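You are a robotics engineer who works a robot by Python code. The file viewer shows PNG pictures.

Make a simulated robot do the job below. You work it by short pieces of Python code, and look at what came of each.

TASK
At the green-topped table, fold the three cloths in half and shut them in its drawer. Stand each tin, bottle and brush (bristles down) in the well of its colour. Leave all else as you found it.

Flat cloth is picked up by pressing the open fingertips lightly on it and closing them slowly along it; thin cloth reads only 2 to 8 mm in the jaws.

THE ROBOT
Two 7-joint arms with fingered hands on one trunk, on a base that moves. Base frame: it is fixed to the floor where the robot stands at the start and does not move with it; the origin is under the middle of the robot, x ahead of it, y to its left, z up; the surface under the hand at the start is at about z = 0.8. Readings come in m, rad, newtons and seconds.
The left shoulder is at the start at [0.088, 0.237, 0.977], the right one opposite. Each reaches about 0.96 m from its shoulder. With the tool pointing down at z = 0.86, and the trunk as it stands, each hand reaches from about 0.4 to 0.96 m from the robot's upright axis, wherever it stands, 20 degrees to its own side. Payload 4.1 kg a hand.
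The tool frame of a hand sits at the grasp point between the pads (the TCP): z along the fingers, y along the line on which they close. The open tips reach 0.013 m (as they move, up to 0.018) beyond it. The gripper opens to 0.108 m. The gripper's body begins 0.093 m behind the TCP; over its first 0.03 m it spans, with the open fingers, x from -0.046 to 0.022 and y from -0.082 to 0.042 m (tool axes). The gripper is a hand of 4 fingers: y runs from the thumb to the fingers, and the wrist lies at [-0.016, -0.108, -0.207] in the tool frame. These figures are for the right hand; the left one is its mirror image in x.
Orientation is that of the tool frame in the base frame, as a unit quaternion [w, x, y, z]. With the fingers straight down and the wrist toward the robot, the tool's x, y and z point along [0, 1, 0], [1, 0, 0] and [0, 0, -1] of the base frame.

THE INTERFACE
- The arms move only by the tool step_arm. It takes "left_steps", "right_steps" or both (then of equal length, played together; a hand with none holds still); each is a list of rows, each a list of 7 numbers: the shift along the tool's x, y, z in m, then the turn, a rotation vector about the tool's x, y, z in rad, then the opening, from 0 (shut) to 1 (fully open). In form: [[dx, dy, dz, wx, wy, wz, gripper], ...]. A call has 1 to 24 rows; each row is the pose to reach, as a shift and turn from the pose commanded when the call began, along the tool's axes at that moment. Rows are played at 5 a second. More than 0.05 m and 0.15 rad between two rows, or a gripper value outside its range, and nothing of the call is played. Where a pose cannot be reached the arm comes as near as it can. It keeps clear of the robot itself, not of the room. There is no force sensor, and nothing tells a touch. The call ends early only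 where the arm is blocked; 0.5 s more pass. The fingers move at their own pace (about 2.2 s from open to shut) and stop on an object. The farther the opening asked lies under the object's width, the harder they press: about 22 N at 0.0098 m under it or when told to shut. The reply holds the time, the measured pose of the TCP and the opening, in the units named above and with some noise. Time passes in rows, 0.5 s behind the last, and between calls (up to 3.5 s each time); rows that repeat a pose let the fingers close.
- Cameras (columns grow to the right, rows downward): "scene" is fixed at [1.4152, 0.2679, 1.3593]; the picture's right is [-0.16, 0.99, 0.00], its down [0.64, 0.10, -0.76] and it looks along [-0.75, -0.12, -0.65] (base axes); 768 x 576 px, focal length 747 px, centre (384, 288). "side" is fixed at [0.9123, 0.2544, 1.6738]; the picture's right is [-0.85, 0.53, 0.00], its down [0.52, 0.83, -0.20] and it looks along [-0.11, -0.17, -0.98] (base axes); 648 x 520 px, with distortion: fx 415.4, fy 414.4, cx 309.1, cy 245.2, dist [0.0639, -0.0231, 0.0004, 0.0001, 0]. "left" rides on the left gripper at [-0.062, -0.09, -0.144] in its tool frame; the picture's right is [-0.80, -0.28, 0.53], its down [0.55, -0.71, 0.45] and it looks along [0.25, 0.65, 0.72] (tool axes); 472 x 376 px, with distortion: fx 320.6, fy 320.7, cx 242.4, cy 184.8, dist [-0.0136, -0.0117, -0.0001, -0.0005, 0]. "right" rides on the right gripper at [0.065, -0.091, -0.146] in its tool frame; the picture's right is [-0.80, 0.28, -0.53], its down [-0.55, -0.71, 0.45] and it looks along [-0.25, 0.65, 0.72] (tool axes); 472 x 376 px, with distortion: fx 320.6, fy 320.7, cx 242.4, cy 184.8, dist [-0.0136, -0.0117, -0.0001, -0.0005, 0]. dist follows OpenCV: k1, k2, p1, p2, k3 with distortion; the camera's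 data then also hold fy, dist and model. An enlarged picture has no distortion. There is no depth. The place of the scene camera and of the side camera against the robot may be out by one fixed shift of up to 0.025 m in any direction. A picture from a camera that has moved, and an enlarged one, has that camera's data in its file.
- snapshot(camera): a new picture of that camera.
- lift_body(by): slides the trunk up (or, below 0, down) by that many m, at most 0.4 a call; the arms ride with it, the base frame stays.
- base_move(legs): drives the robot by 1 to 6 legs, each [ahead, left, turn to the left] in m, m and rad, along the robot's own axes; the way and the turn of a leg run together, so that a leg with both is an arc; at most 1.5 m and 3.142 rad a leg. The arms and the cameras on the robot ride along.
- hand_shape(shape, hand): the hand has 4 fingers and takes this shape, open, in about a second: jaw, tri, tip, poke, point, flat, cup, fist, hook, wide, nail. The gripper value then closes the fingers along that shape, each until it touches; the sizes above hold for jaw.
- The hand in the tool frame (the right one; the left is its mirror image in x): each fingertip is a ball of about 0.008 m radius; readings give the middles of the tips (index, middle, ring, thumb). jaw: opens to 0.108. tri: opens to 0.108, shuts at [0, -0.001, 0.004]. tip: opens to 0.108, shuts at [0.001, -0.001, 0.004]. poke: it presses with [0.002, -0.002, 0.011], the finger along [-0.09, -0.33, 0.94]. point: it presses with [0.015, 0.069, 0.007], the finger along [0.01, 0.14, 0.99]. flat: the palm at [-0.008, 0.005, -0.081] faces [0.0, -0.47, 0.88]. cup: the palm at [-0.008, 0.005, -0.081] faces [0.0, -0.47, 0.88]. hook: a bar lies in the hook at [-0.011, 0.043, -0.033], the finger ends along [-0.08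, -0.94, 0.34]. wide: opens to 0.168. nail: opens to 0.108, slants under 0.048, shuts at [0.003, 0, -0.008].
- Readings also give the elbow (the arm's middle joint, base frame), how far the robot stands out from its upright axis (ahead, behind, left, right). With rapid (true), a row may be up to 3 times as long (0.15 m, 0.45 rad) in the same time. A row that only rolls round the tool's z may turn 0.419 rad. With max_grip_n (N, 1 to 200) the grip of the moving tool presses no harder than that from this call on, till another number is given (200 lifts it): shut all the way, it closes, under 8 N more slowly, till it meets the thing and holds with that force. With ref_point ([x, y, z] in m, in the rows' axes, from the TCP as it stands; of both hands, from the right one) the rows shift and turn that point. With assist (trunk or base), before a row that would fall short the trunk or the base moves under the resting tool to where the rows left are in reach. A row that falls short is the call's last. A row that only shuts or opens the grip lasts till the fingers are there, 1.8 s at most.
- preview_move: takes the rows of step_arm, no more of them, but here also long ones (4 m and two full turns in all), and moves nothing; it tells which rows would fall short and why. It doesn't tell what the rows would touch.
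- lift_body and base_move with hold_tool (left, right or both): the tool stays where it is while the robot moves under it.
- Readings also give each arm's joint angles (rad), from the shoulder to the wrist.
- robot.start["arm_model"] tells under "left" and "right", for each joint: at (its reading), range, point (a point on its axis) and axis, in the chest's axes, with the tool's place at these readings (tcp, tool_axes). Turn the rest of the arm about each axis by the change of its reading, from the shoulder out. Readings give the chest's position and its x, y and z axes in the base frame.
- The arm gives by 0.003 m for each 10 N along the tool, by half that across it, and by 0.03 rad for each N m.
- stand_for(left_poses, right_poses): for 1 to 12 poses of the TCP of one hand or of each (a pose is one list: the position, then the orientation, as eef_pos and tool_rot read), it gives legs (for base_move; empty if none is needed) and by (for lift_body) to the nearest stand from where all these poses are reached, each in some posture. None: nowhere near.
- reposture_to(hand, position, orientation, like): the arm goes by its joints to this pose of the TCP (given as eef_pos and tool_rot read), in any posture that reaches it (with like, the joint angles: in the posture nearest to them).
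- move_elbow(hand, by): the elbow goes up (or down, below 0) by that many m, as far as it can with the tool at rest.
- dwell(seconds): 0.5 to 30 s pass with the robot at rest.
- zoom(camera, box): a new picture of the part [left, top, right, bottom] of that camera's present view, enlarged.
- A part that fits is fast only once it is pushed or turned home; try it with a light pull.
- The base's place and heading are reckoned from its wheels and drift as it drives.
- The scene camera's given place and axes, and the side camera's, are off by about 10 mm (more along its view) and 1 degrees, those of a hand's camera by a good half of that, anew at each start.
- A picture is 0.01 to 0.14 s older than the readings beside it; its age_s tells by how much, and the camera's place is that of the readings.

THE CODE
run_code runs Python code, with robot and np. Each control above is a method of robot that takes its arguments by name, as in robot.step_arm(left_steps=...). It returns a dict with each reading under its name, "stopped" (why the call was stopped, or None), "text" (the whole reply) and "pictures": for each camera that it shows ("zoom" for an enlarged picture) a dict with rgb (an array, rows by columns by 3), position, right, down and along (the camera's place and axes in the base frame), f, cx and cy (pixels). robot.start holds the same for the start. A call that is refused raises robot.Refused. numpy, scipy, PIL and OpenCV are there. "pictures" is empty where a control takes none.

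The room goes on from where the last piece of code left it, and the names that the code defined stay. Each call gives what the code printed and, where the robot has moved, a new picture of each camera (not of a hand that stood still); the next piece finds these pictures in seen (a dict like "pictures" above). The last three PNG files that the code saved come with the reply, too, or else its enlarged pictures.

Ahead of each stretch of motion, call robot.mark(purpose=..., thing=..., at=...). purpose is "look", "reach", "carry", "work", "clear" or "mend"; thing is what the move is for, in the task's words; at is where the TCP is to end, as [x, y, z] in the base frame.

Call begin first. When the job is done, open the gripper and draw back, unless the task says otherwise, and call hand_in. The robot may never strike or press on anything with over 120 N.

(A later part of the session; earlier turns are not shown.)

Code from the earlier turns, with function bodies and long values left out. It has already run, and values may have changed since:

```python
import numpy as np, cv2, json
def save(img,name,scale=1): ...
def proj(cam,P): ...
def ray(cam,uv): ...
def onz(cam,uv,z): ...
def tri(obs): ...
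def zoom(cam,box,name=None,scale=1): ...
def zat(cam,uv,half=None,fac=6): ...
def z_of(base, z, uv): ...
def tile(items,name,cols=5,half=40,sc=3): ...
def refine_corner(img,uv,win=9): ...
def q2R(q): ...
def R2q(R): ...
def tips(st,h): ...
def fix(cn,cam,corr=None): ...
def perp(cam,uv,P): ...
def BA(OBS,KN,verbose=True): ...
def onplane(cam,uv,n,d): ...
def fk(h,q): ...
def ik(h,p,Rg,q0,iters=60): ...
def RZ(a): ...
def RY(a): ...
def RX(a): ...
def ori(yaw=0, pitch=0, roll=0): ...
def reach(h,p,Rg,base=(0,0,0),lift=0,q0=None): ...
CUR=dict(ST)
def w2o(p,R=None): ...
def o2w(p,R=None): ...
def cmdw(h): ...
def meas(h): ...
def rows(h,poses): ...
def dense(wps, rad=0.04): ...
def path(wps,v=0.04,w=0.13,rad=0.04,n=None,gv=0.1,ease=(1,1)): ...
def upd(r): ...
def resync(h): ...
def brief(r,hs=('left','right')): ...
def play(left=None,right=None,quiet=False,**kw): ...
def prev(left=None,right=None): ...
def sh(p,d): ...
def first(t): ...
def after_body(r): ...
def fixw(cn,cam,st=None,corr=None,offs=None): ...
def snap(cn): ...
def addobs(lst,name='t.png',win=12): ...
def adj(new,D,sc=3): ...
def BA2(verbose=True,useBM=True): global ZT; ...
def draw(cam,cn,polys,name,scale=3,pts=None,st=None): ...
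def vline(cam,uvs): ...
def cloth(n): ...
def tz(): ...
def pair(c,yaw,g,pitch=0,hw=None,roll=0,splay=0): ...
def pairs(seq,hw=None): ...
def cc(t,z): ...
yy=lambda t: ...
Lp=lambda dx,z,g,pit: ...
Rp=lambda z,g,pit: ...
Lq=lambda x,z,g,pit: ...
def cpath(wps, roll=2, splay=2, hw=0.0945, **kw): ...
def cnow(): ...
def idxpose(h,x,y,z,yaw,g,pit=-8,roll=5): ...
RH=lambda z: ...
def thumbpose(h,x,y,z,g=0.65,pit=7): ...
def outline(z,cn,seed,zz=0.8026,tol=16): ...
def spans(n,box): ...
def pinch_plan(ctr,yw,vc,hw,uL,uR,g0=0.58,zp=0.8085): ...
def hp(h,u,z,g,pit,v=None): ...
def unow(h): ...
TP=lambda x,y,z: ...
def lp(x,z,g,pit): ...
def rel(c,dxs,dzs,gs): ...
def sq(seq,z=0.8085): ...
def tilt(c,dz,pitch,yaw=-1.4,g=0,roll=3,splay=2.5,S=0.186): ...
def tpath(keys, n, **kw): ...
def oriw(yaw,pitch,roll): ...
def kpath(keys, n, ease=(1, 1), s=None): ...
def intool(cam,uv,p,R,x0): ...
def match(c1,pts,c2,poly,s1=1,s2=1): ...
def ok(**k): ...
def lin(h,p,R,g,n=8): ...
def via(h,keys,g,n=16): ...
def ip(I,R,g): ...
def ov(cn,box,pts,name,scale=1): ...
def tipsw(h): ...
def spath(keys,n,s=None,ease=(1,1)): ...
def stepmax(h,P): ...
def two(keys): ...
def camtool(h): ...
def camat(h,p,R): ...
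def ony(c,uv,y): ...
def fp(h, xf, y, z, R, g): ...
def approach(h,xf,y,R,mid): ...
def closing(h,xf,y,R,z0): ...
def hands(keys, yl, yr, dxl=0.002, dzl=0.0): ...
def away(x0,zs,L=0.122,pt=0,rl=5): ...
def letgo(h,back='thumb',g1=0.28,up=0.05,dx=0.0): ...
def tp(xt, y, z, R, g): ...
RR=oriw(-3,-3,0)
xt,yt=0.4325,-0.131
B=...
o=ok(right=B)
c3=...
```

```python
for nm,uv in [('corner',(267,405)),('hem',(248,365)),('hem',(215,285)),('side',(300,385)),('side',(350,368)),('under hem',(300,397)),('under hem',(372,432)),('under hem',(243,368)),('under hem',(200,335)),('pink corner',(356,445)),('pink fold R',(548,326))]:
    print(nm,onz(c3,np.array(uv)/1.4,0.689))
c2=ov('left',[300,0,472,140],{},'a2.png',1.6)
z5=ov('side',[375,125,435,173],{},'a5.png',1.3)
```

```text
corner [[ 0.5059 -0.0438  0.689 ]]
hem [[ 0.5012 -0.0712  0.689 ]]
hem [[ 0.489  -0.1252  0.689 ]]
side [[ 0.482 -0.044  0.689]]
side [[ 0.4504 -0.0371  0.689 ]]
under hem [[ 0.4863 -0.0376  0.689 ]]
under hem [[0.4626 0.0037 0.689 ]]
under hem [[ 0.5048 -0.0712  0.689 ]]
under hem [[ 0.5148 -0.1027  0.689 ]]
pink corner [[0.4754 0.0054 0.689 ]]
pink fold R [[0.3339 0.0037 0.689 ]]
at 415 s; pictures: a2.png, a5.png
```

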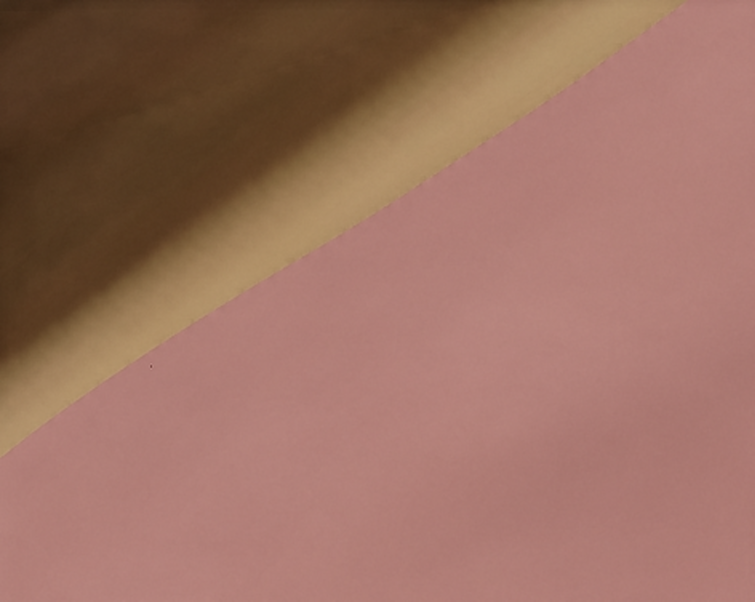

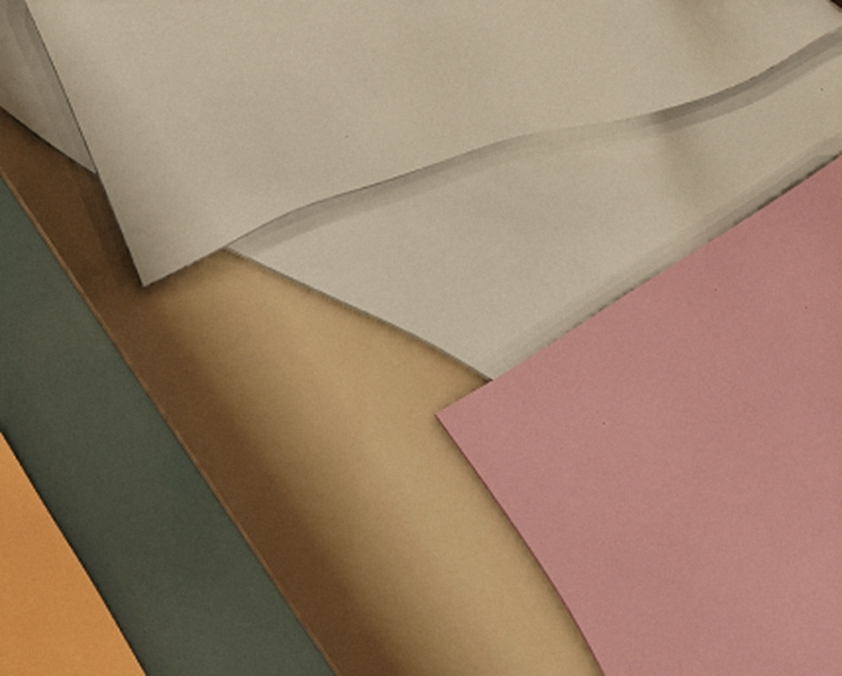

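```python
bt=np.array([.707,0,.707])
for yw,pt,rl in ((40,-10,-25),(30,-15,-35),(20,-20,-45),(45,-20,-30),(30,-25,-45),(10,-25,-50),(45,0,-30)):
    R=ori(yw,pt,rl);b=R@bt
    for p in ((0.45,-0.03,1.13),):
        P=spath([cmdw('right'),((0.465,-0.22,0.95),ori(yw/3,pt/3,rl/3),0),((0.455,-0.14,1.09),ori(yw*.7,pt*.7,rl*.7),0),(p,R,0)],22)
        print((yw,pt,rl),'psi',round(np.degrees(np.arctan2(b[1],b[0]))%360),'tilt',round(np.degrees(np.arccos(-b[2]))),ok(right=P))
```

```text
(40, -10, -25) psi 156 tilt 22 OK
(30, -15, -35) psi 176 tilt 18 OK
(20, -20, -45) psi 200 tilt 20 OK
(45, -20, -30) psi 187 tilt 25 right hand would fall short: row 13, 14, 15, 16, 17, 18, 19, 20, 21, 22 (row 13: joint 7 at its end (1 is at the shoulder); short by 0.012 m and 0.035
(30, -25, -45) psi 210 tilt 25 OK
(10, -25, -50) psi 202 tilt 25 OK
(45, 0, -30) psi 135 tilt 15 OK
at 415 s; pictures: scene, side
```

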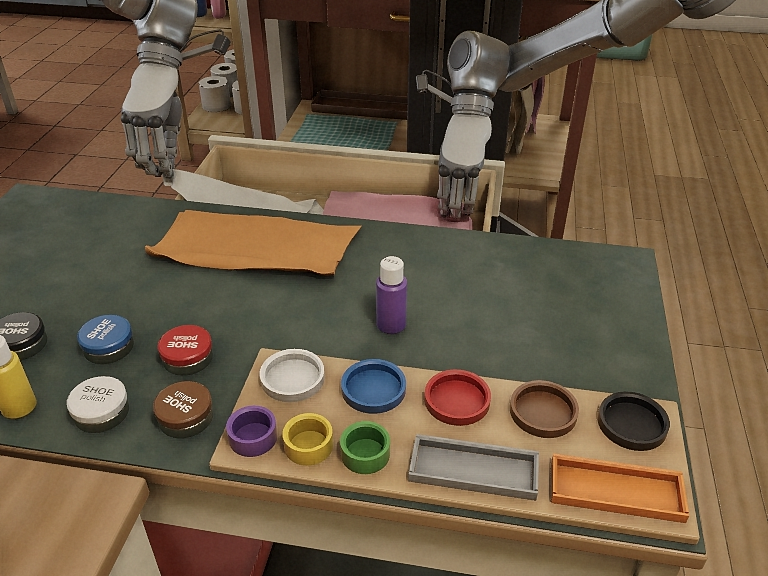

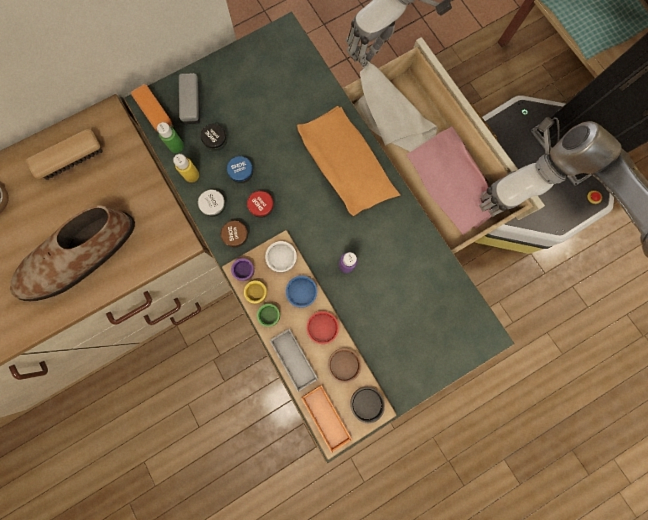

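```python
yw,pt,rl=30,-25,-45
PR=spath([cmdw('right'),((0.465,-0.22,0.95),ori(yw/3,pt/3,rl/3),0),((0.455,-0.14,1.09),ori(yw*.7,pt*.7,rl*.7),0),((0.45,-0.03,1.13),ori(yw,pt,rl),0)],24)
pl,Rl_,_=cmdw('left')
PL=[(pl,Rl_,0)]*4+[tp(0.377,0.213,z,Rl_,g) for z,g in ((0.714,0.1),(0.715,0.2),(0.721,0.27),(0.738,0.3),(0.762,0.32))]
PL+=spath([PL[-1],((0.425,0.21,0.86),ori(-7,0,-26),0.38),((0.47,0.20,0.95),ori(-20,0,-82),0.45)],15,s=[0,1,2.6],ease=(0,1))
o=ok(left=PL,right=PR);print(o,stepmax('left',PL),stepmax('right',PR),len(PL))
if o=='OK':
    robot.mark(purpose='mend',thing='white cloth',at=[0.45,-0.03,1.13])
    r=play(left=PL,right=PR)
    print(CUR['right_fingertips'])
```

```text
OK (np.float64(0.024), 0.127) (np.float64(0.025), 0.059) 24
t 421.3 stopped None base [-0.096, 0.1903, 0.004] chest z 1.1383
  left [0.4688 0.2021 0.9513] err [-0.0012  0.0021  0.0013] rot err [-0.008 -0.003 -0.004] w 0.0467 elbow [0.2229, 0.7, 0.996] q [0.773, 0.958, -1.182, 1.901, 0.051, 0.218, 2.487]
  right [ 0.4485 -0.0292  1.1306] err [-0.0015  0.0008  0.0006] rot err [ 0.002 -0.001  0.002] w 0.0067 elbow [0.272, -0.249, 1.343] q [1.925, 1.11, -1.386, 1.965, -1.752, 1.731, -2.89]
[[0.0082, 0.01, 0.0038], [-0.0102, 0.0098, 0.0041], [-0.0266, 0.006, 0.001], [0.0011, -0.0059, 0.0014]]
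at 421 s; pictures: scene, right, left, side
```

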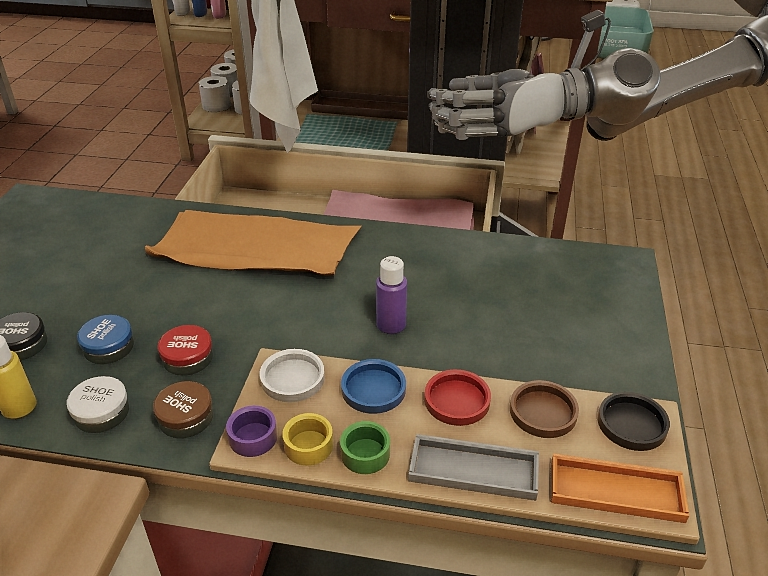

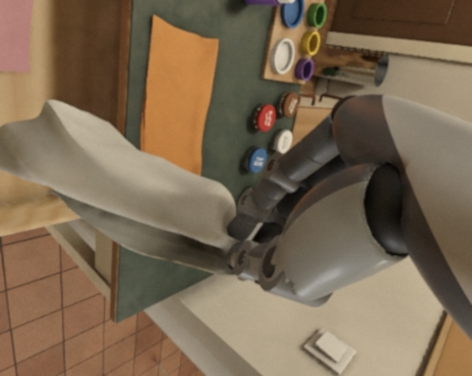

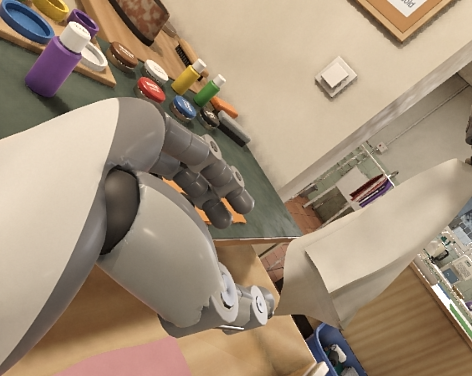

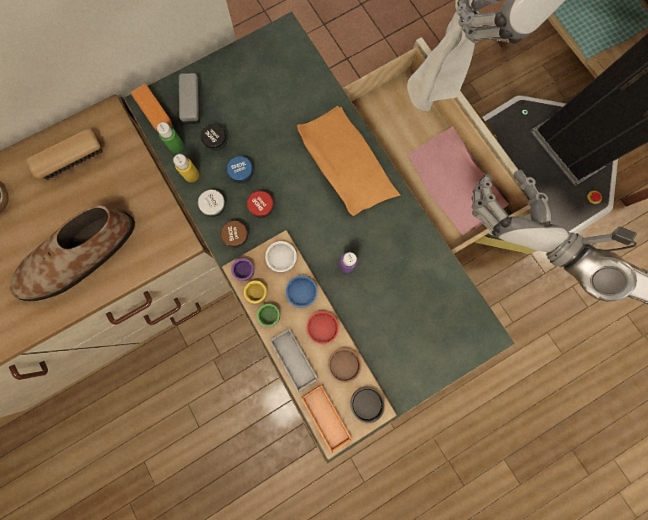

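```python
c1=ov('scene',[190,0,400,160],{},'a1.png',1.1)
c2=ov('left',[250,150,472,350],{},'a2.png',1.9)
c3=ov('side',[385,10,505,125],{},'a3.png',1.3)
```

```text
at 423 s; pictures: a1.png, a2.png, a3.png
```

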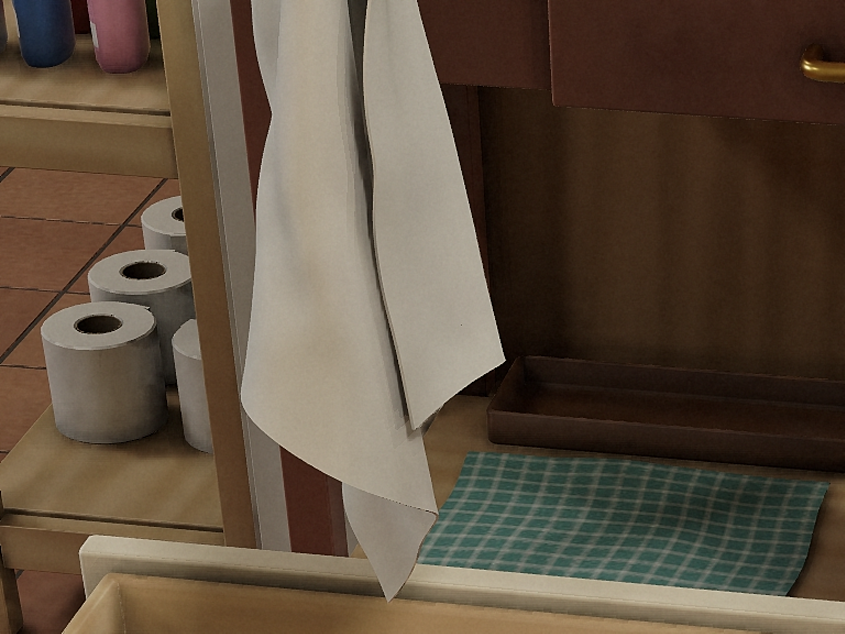

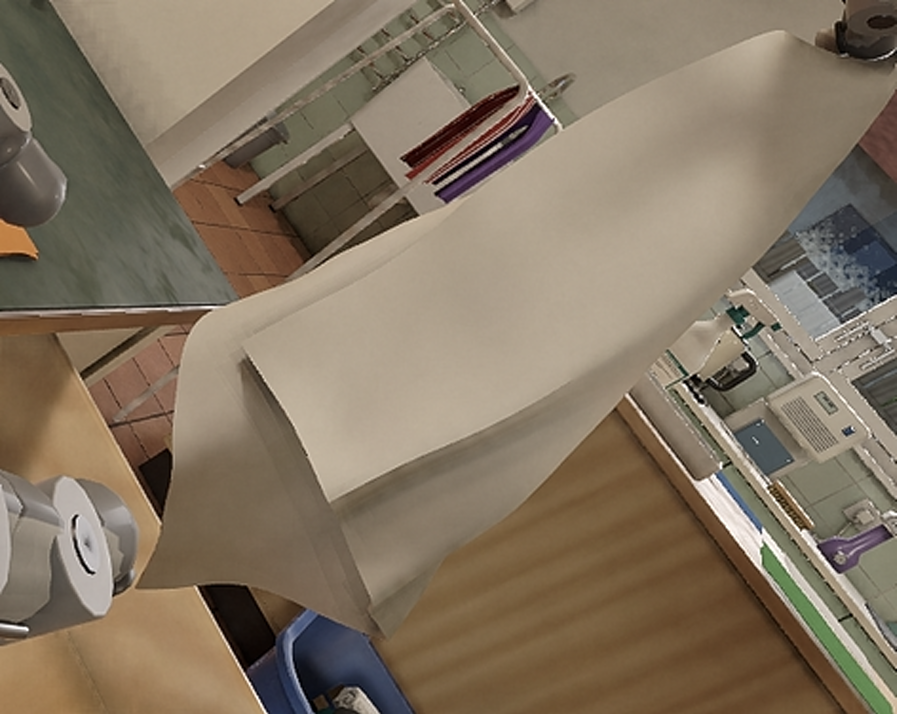

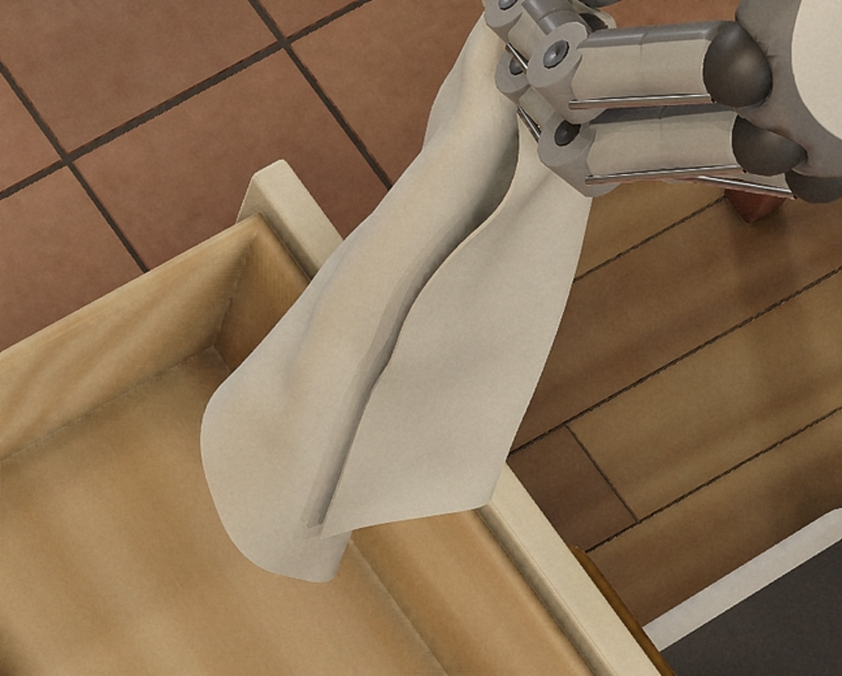

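```python
print('corner',tri([(c1,(413/1.1,430/1.1)),(c2,(243/1.9,346/1.9)),(c3,(320/1.3,537/1.3))]))
print('foldpt',tri([(c1,(505/1.1,360/1.1)),(c2,(328/1.9,502/1.9)),(c3,(490/1.3,505/1.3))]))
print('bottom',tri([(c1,(388/1.1,601/1.1)),(c2,(137/1.9,587/1.9))]))
print('up edge');match(c2,[(290,317),(340,290),(390,258),(440,222),(500,172)],c3,[(320,537),(345,470),(370,395),(395,345),(410,300),(440,260),(490,215),(515,170)],1.9,1.3)
print('low edge');match(c2,[(262,378),(285,415),(305,455)],c3,[(320,537),(360,527),(420,518),(490,505)],1.9,1.3)
print('other fold');match(c2,[(195,330),(178,420),(170,500),(155,555)],c3,[(205,420),(202,460),(220,520),(250,565),(290,578),(335,582),(352,532)],1.9,1.3)
```

```text
corner (array([ 0.4746, -0.0113,  0.9135]), [9.812934982038985e-05, 0.0006089739012904259, 0.0006502263794770738])
foldpt (array([0.4194, 0.01  , 0.9164]), [0.0007190939672175971, 0.0010969664301967723, 0.001489643712511644])
bottom (array([ 0.425 , -0.0416,  0.8167]), [0.00020650933462269371, 0.00020650933462279175])
up edge
(290, 317) [ 0.4738 -0.0136  0.9329] 0.0
(340, 290) [ 0.4724 -0.0164  0.9518] 0.0001
(390, 258) [ 0.4723 -0.0188  0.9713] 0.0003
(440, 222) [ 0.4733 -0.0193  0.9912] 0.0001
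(500, 172) [ 0.4758 -0.0181  1.0158] 0.0002
low edge
(262, 378) [ 0.4612 -0.0053  0.9155] 0.0002
(285, 415) [0.4471 0.0017 0.9176] 0.0
(305, 455) [0.4334 0.0072 0.9179] 0.0002
other fold
(195, 330) [ 0.487  -0.0065  0.9037] 0.0001
(178, 420) [ 0.4647 -0.0061  0.8812] 0.0001
(170, 500) [ 0.4471 -0.0863  0.8264] 0.0001
(155, 555) [ 0.4313 -0.0238  0.8391] 0.0
at 423 s; pictures: none, as the robot has not moved
```

```python
c4=ov('right',[0,70,260,290],{'corner':(0.4746,-0.0113,0.9135),'fp':(0.4194,0.01,0.9164),'bot':(0.425,-0.0416,0.8167)},'a4.png',1.9)
c2=ov('left',[270,220,390,345],{'corner':(0.4746,-0.0113,0.9135),'fp':(0.4194,0.01,0.9164),'bot':(0.425,-0.0416,0.8167)},'a2.png',1.9)
```

```text
at 423 s; pictures: a4.png, a2.png
```

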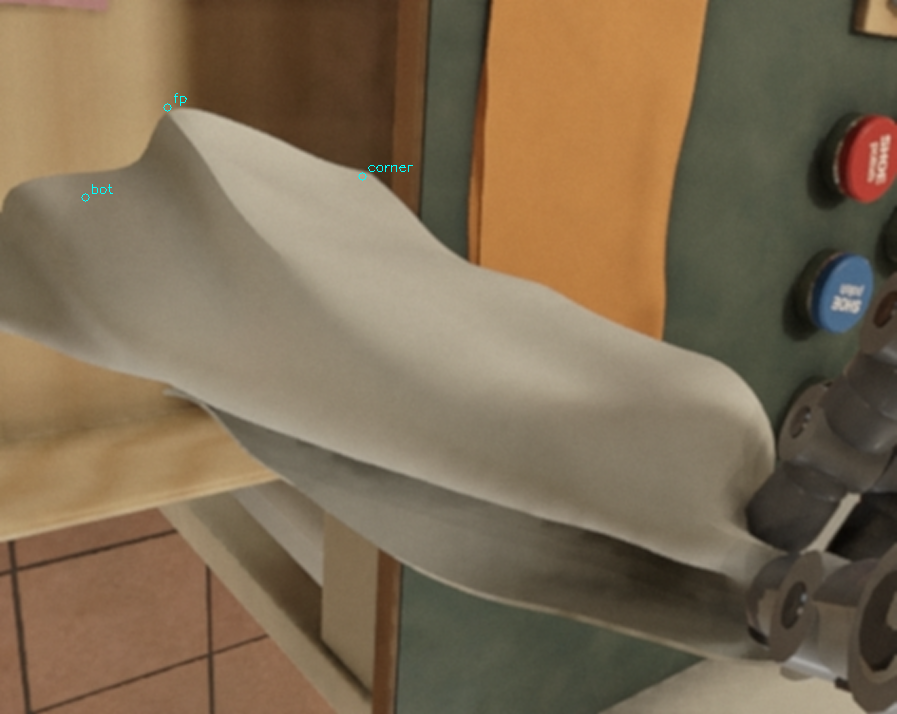

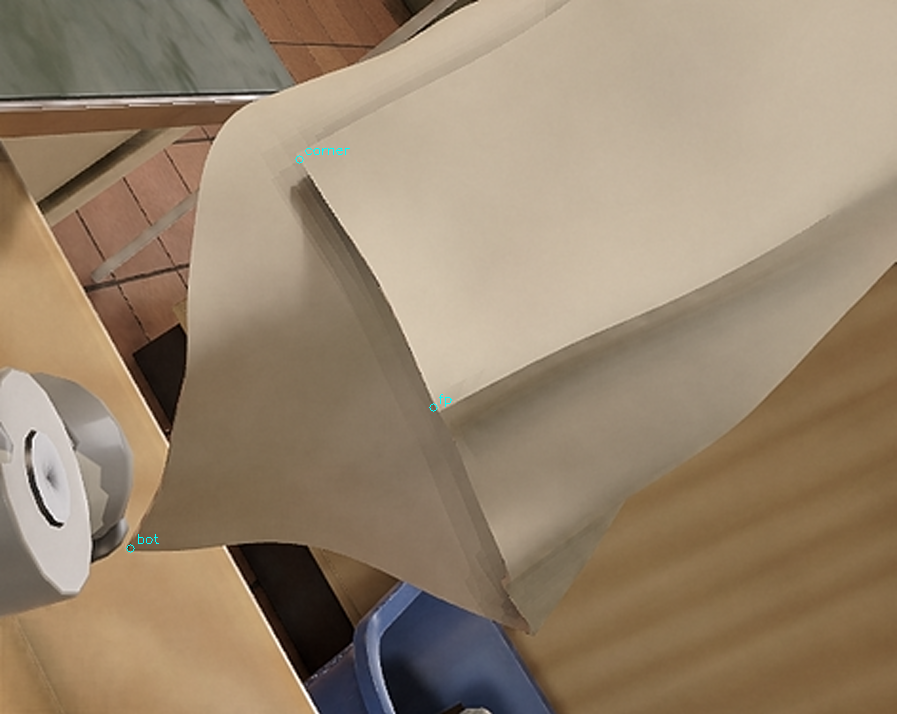

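```python
p0,R0,_=cmdw('right')
for th in (-50,-70,-90,-110):
    for p in ((0.45,-0.03,1.13),(0.45,-0.07,1.13),(0.42,-0.07,1.13),(0.45,-0.07,1.10)):
        P=lin('right',p,RZ(np.radians(th))@R0,0,16)
        print(th,p,ok(right=P)[:120])
d=ray(c4,(165/1.9,392/1.9))[0]
for z in (0.95,0.93,0.91,0.89): print(z,onz(c4,(165/1.9,392/1.9),z), np.linalg.norm(onz(c4,(165/1.9,392/1.9),z)-meas('right')[0]))
```

```text
-50 (0.45, -0.03, 1.13) OK
-50 (0.45, -0.07, 1.13) OK
-50 (0.42, -0.07, 1.13) OK
-50 (0.45, -0.07, 1.1) OK
-70 (0.45, -0.03, 1.13) OK
-70 (0.45, -0.07, 1.13) OK
-70 (0.42, -0.07, 1.13) OK
-70 (0.45, -0.07, 1.1) OK
-90 (0.45, -0.03, 1.13) OK
-90 (0.45, -0.07, 1.13) OK
-90 (0.42, -0.07, 1.13) OK
-90 (0.45, -0.07, 1.1) OK
-110 (0.45, -0.03, 1.13) OK
-110 (0.45, -0.07, 1.13) OK
-110 (0.42, -0.07, 1.13) OK
-110 (0.45, -0.07, 1.1) OK
0.95 [[ 0.4037 -0.0568  0.95  ]] 0.18807861400719303
0.93 [[ 0.41   -0.0662  0.93  ]] 0.2075640153846249
0.91 [[ 0.4163 -0.0757  0.91  ]] 0.22770787562209263
0.89 [[ 0.4226 -0.0852  0.89  ]] 0.24835002206579218
at 423 s; pictures: scene, side
```

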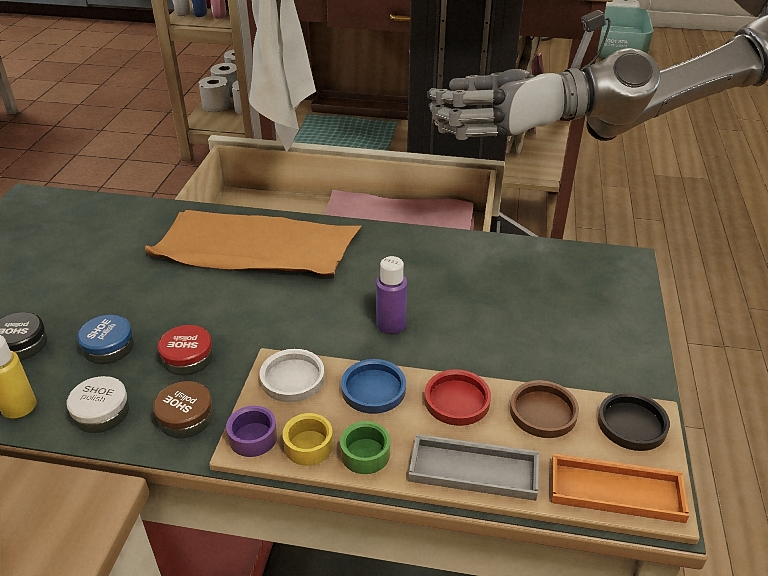

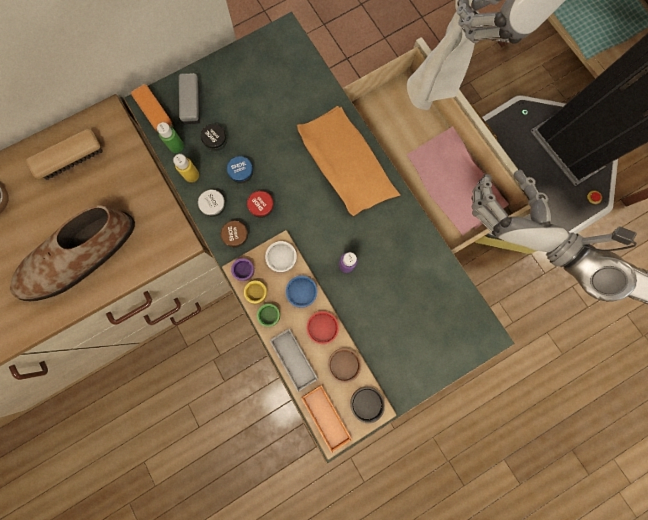

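```python
PR=spath([cmdw('right'),((0.46,-0.015,1.135),RZ(np.radians(-52))@R0,0),((0.47,0.0,1.14),RZ(np.radians(-105))@R0,0)],20)
PL=spath([cmdw('left'),((0.44,0.16,0.93),ori(-10,0,-87),0.45)],20)
o=ok(left=PL,right=PR);print(o,stepmax('right',PR))
if o=='OK':
    robot.mark(purpose='mend',thing='white cloth',at=[0.47,0.0,1.14])
    r=play(left=PL,right=PR)
    print(CUR['right_fingertips'])
```

```text
OK (np.float64(0.002), 0.101)
t 427.1 stopped None base [-0.096, 0.1903, 0.004] chest z 1.1381
  left [0.439  0.1622 0.931 ] err [-0.001   0.0022  0.001 ] rot err [-0.002 -0.003 -0.006] w 0.0467 elbow [0.171, 0.663, 0.895] q [0.503, 0.763, -1.004, 2.028, -0.051, -0.073, 2.405]
  right [0.4691 0.0007 1.1408] err [-0.0009  0.0007  0.0008] rot err [-0.     0.002 -0.003] w 0.0064 elbow [0.307, -0.102, 1.393] q [2.19, 0.71, -2.307, 1.1, -0.838, 2.007, -1.88]
[[0.0082, 0.01, 0.0038], [-0.0102, 0.0098, 0.0041], [-0.0275, 0.0061, 0.0004], [0.0013, -0.0069, 0.0021]]
at 427 s; pictures: scene, right, left, side
```

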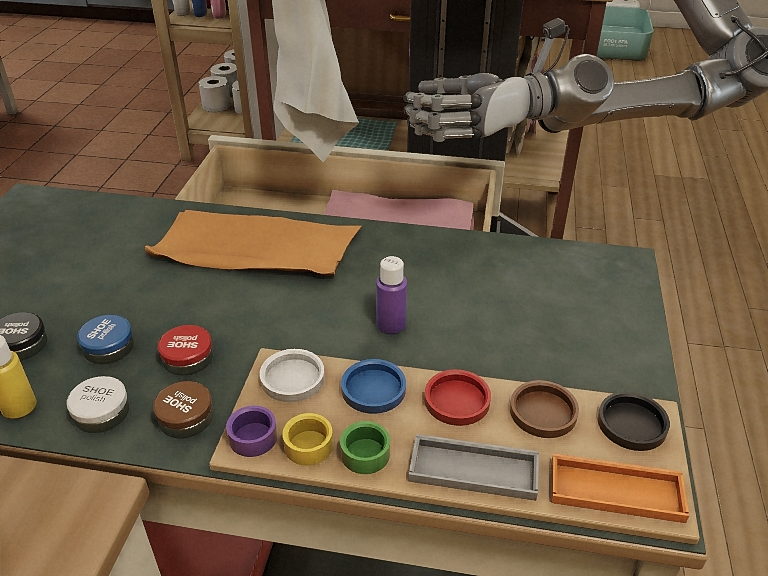

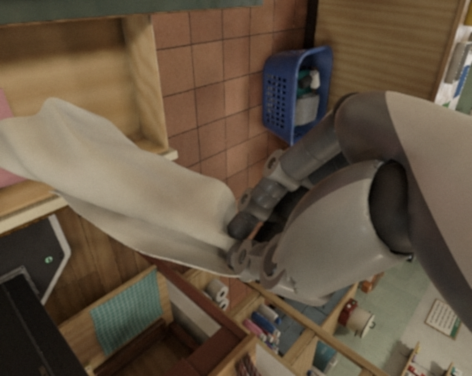

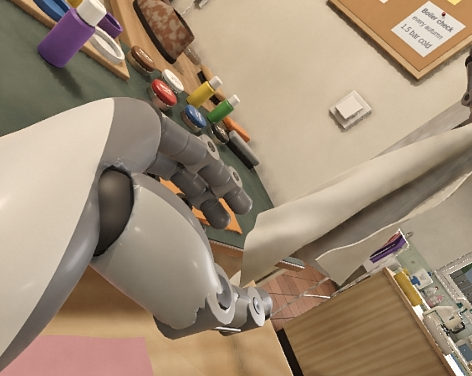

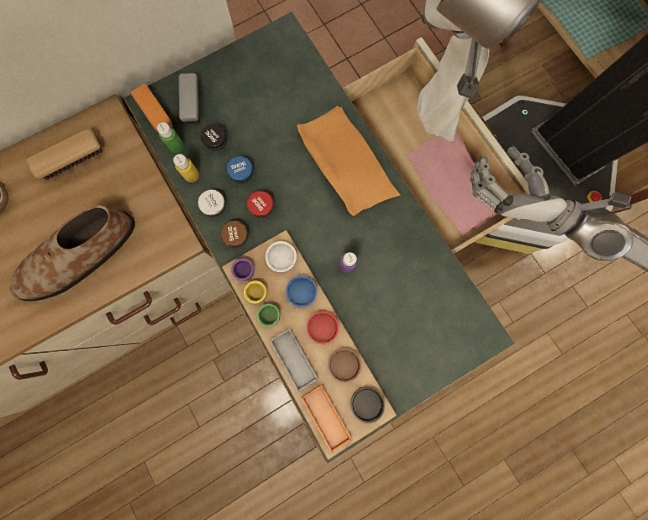

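```python
c1=ov('scene',[230,10,420,170],{},'a1.png',1.1)
c2=ov('left',[230,150,430,320],{},'a2.png',1.9)
c3=ov('side',[395,40,515,155],{},'a3.png',1.3)
```

```text
at 431 s; pictures: a1.png, a2.png, a3.png
```

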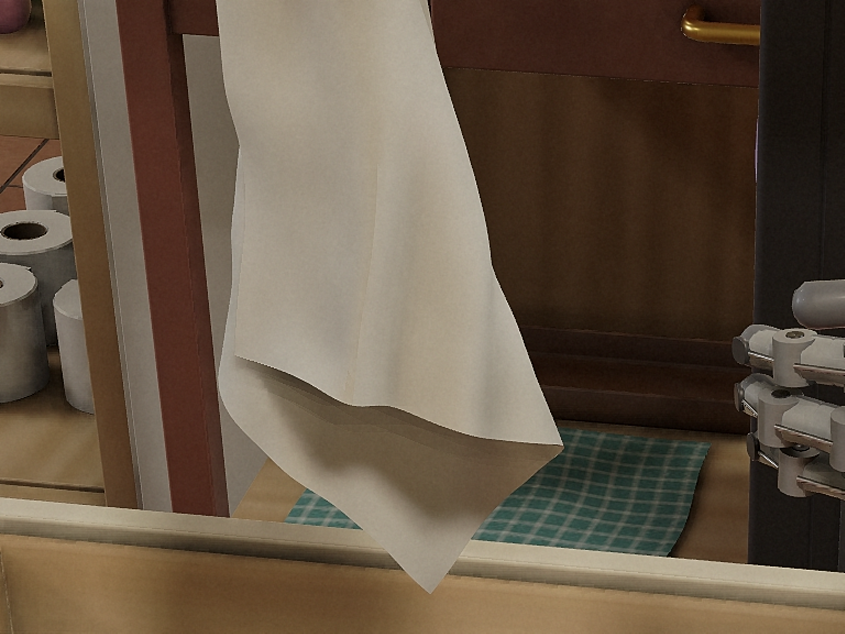

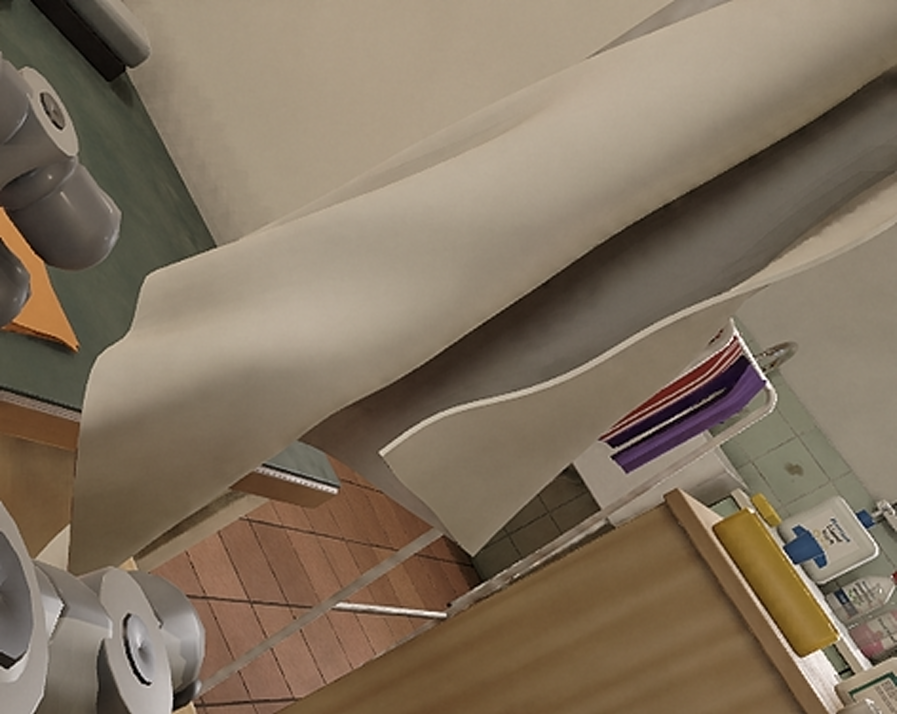

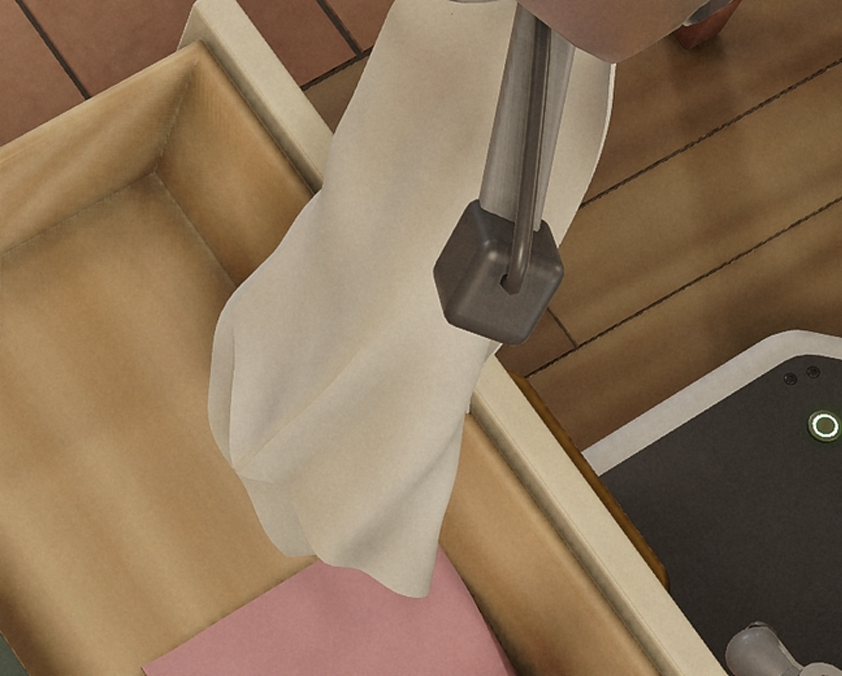

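```python
print('corner L+S',tri([(c2,(381/1.9,454/1.9)),(c3,(469/1.3,411/1.3))]))
P3=tri([(c2,(381/1.9,454/1.9)),(c3,(469/1.3,411/1.3))])[0]
print('near fold',tri([(c1,(563/1.1,446/1.1)),(c3,(428/1.3,597/1.3))]))
c4=ov('right',[0,120,200,290],{'c':P3},'a4.png',1.9)
```

```text
corner L+S (array([0.4399, 0.048 , 0.9383]), [0.0009631725344910101, 0.0009631725344909688])
near fold (array([0.4678, 0.085 , 0.8961]), [0.0014204485427889901, 0.0014204485427890884])
at 433 s; pictures: a4.png
```

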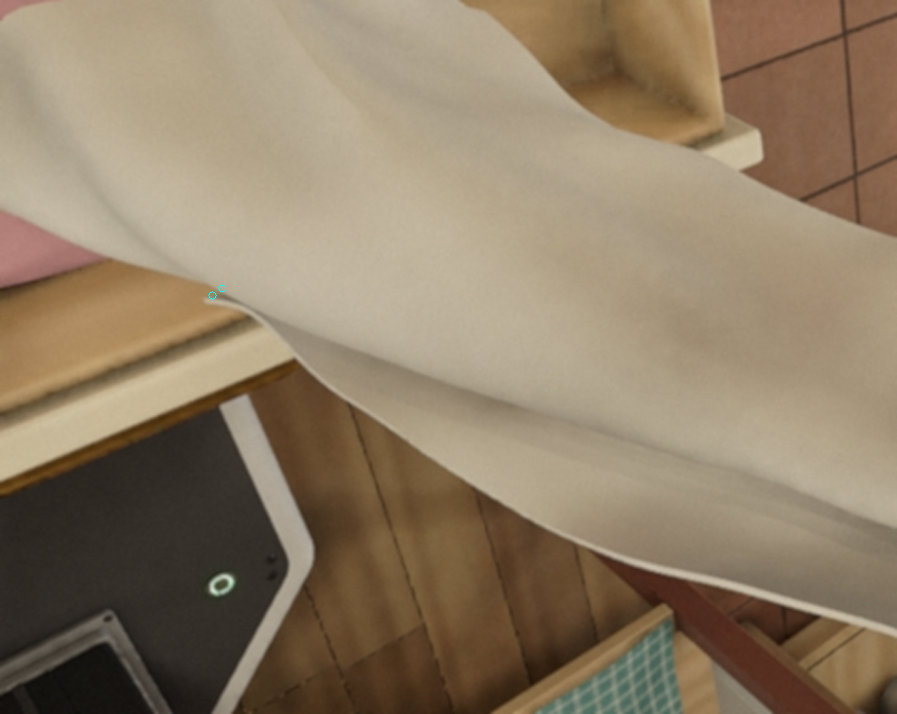

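```python
print('corner',tri([(c2,(381/1.9,454/1.9)),(c3,(469/1.3,411/1.3)),(c4,(205/1.9,301/1.9))]))
print('up edge');match(c2,[(420,425),(470,405),(540,388),(600,360),(660,322),(730,293)],c4,[(205,301),(240,305),(270,328),(300,365),(380,420),(470,487),(560,537),(680,578),(897,634)],1.9,1.9)
print('main fold silhouettes');match(c2,[(330,415),(420,368),(520,300),(610,238)],c4,[(0,210),(100,257),(215,287),(300,338),(400,370),(520,408)],1.9,1.9)
def onx(c,uv,x):
    d=ray(c,uv)[0];t=(x-c['position'][0])/d[0];return c['position']+t*d
for x in (0.44,0.43,0.42,0.41):
    print(x,onx(c2,(425/1.9,505/1.9),x).round(3),onx(c2,(473/1.9,556/1.9),x).round(3))
print(c2['position'])
```

```text
corner (array([0.4397, 0.0489, 0.9385]), [0.0008863902459274968, 0.0013626601245383967, 0.0008859073023793002])
up edge
(420, 425) [0.4408 0.0457 0.9486] 0.0
(470, 405) [0.4395 0.0444 0.9595] 0.0001
(540, 388) [0.4354 0.0438 0.9735] 0.0003
(600, 360) [0.4346 0.0421 0.9863] 0.0003
(660, 322) [0.4355 0.0411 0.9999] 0.0001
(730, 293) [0.434  0.0393 1.0139] 0.0001
main fold silhouettes
(330, 415) [0.4493 0.0565 0.9353] 0.0
(420, 368) [0.4499 0.0495 0.9554] 0.0001
(520, 300) [0.4519 0.0473 0.9799] 0.0001
(610, 238) [0.4543 0.0439 1.0015] 0.0
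0.44 [ 0.44  -0.025  0.925] [ 0.44  -0.135  0.906]
0.43 [0.43  0.027 0.937] [ 0.43  -0.067  0.921]
0.42 [0.42  0.079 0.949] [0.42  0.001 0.935]
0.41 [0.41 0.13 0.96] [0.41  0.069 0.95 ]
[0.3722 0.3258 1.0042]
at 433 s; pictures: none, as the robot has not moved
```

```python
def ipL(I,R,g): return (np.array(I,float)-R@np.array([-0.009,0.008+0.054*g,0.004]),R,g)
Rl=ori(12,0,-98)
K=[cmdw('left'),ipL((0.442,0.09,0.995),Rl,0.32),ipL((0.4455,0.055,1.003),Rl,0.3),ipL((0.446,0.028,0.998),Rl,0.3),ipL((0.447,0.021,0.982),Rl,0.3),ipL((0.447,0.023,0.964),Rl,0.3)]
PL=spath(K,17,s=[0,5,8,11,13,15.5])
o=ok(left=PL);print(o,stepmax('left',PL))
if o=='OK':
    robot.mark(purpose='mend',thing='white cloth',at=[float(x) for x in PL[-1][0]])
    r=play(left=PL)
    T=tipsw('left');print(T)
    c2=ov('left',[180,150,400,326],{},'a2.png',1.8)
    c4=ov('right',[0,120,200,290],{'i':T[0],'m':T[1],'t':T[3]},'a4.png',1.6)
```

```text
OK (np.float64(0.021), 0.114)
t 436.5 stopped None base [-0.096, 0.1903, 0.004] chest z 1.1379
  left [0.4212 0.0212 0.9567] err [-0.0015  0.0006  0.0021] rot err [-0.006 -0.005 -0.002] w 0.0339 elbow [0.061, 0.414, 0.763] q [0.164, 0.021, -0.88, 1.922, -0.59, -0.398, 2.321]
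[[0.4454 0.0238 0.9661]
 [0.4459 0.021  0.9476]
 [0.4453 0.0218 0.9299]
 [0.3988 0.0126 0.9553]]
at 437 s; pictures: scene, left, side, a2.png, a4.png
```

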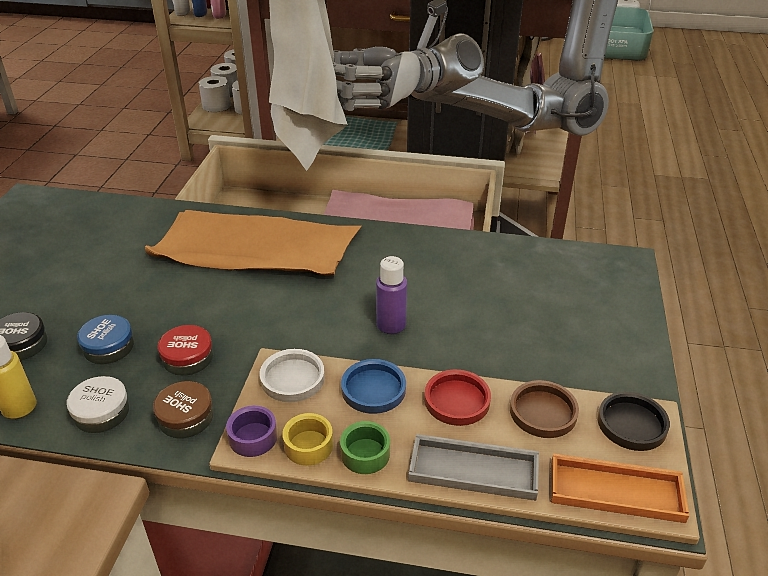

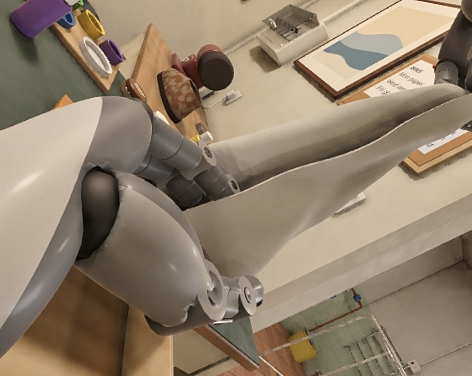

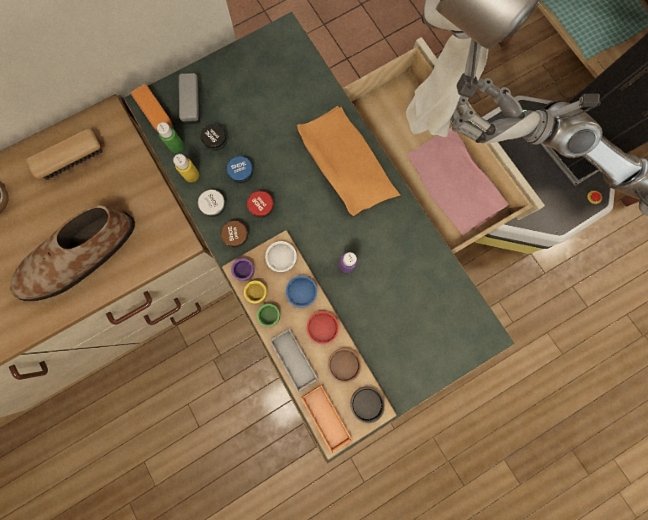

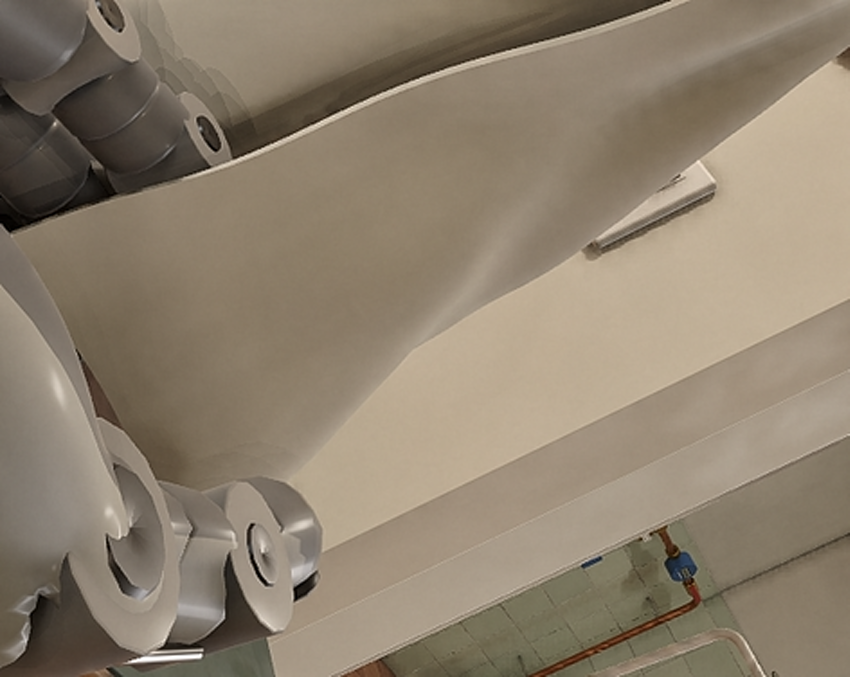

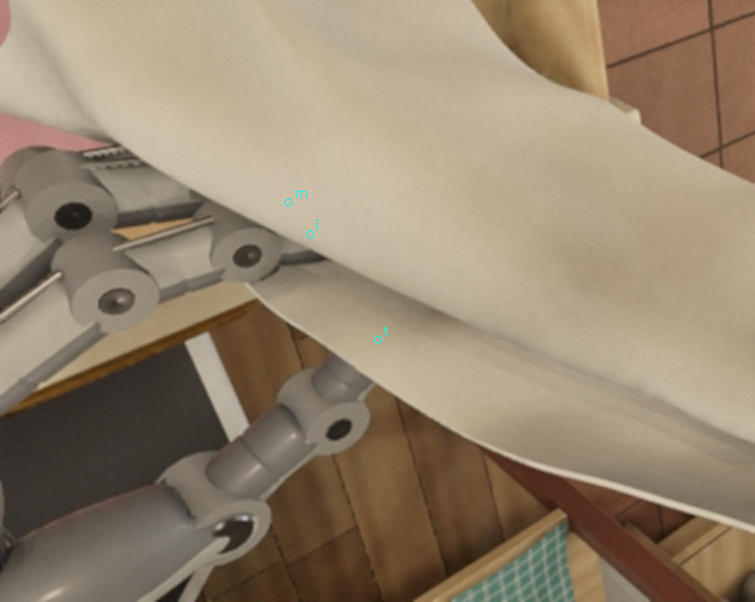

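```python
I=np.array([0.4455,0.026,0.9635])
PL=[ipL(I,Rl,g) for g in (0.24,0.17,0.1,0.04,0,0,0)]
r=play(left=PL)
print(CUR['left_fingertips'])
c2=ov('left',[180,150,400,326],{},'a2.png',1.8)
for yw,pt,rl in ((-90,-15,0),(-75,-10,0),(-60,-10,10),(-60,0,20),(-75,-15,15)):
    R=ori(yw,pt,rl)
    P=spath([cmdw('right'),((0.48,0.0,1.08),R,0),((0.55,0.135,1.05),R,0),((0.70,0.135,0.915),R,0),((0.63,0.135,0.83),R,0)],24)
    print((yw,pt,rl),ok(right=P))
```

```text
t 439.0 stopped None base [-0.096, 0.1903, 0.004] chest z 1.1379
  left [0.436  0.0275 0.956 ] err [-0.0011  0.0005  0.0019] rot err [-0.006 -0.005 -0.002] w 0.0 elbow [0.072, 0.419, 0.765] q [0.192, 0.035, -0.855, 1.904, -0.557, -0.386, 2.323]
[[-0.0102, 0.0047, 0.0052], [0.0097, 0.0031, 0.0064], [0.027, 0.0002, 0.0016], [-0.0014, -0.0101, 0.0048]]
(-90, -15, 0) OK
(-75, -10, 0) OK
(-60, -10, 10) OK
(-60, 0, 20) OK
(-75, -15, 15) OK
at 440 s; pictures: scene, left, side, a2.png
```

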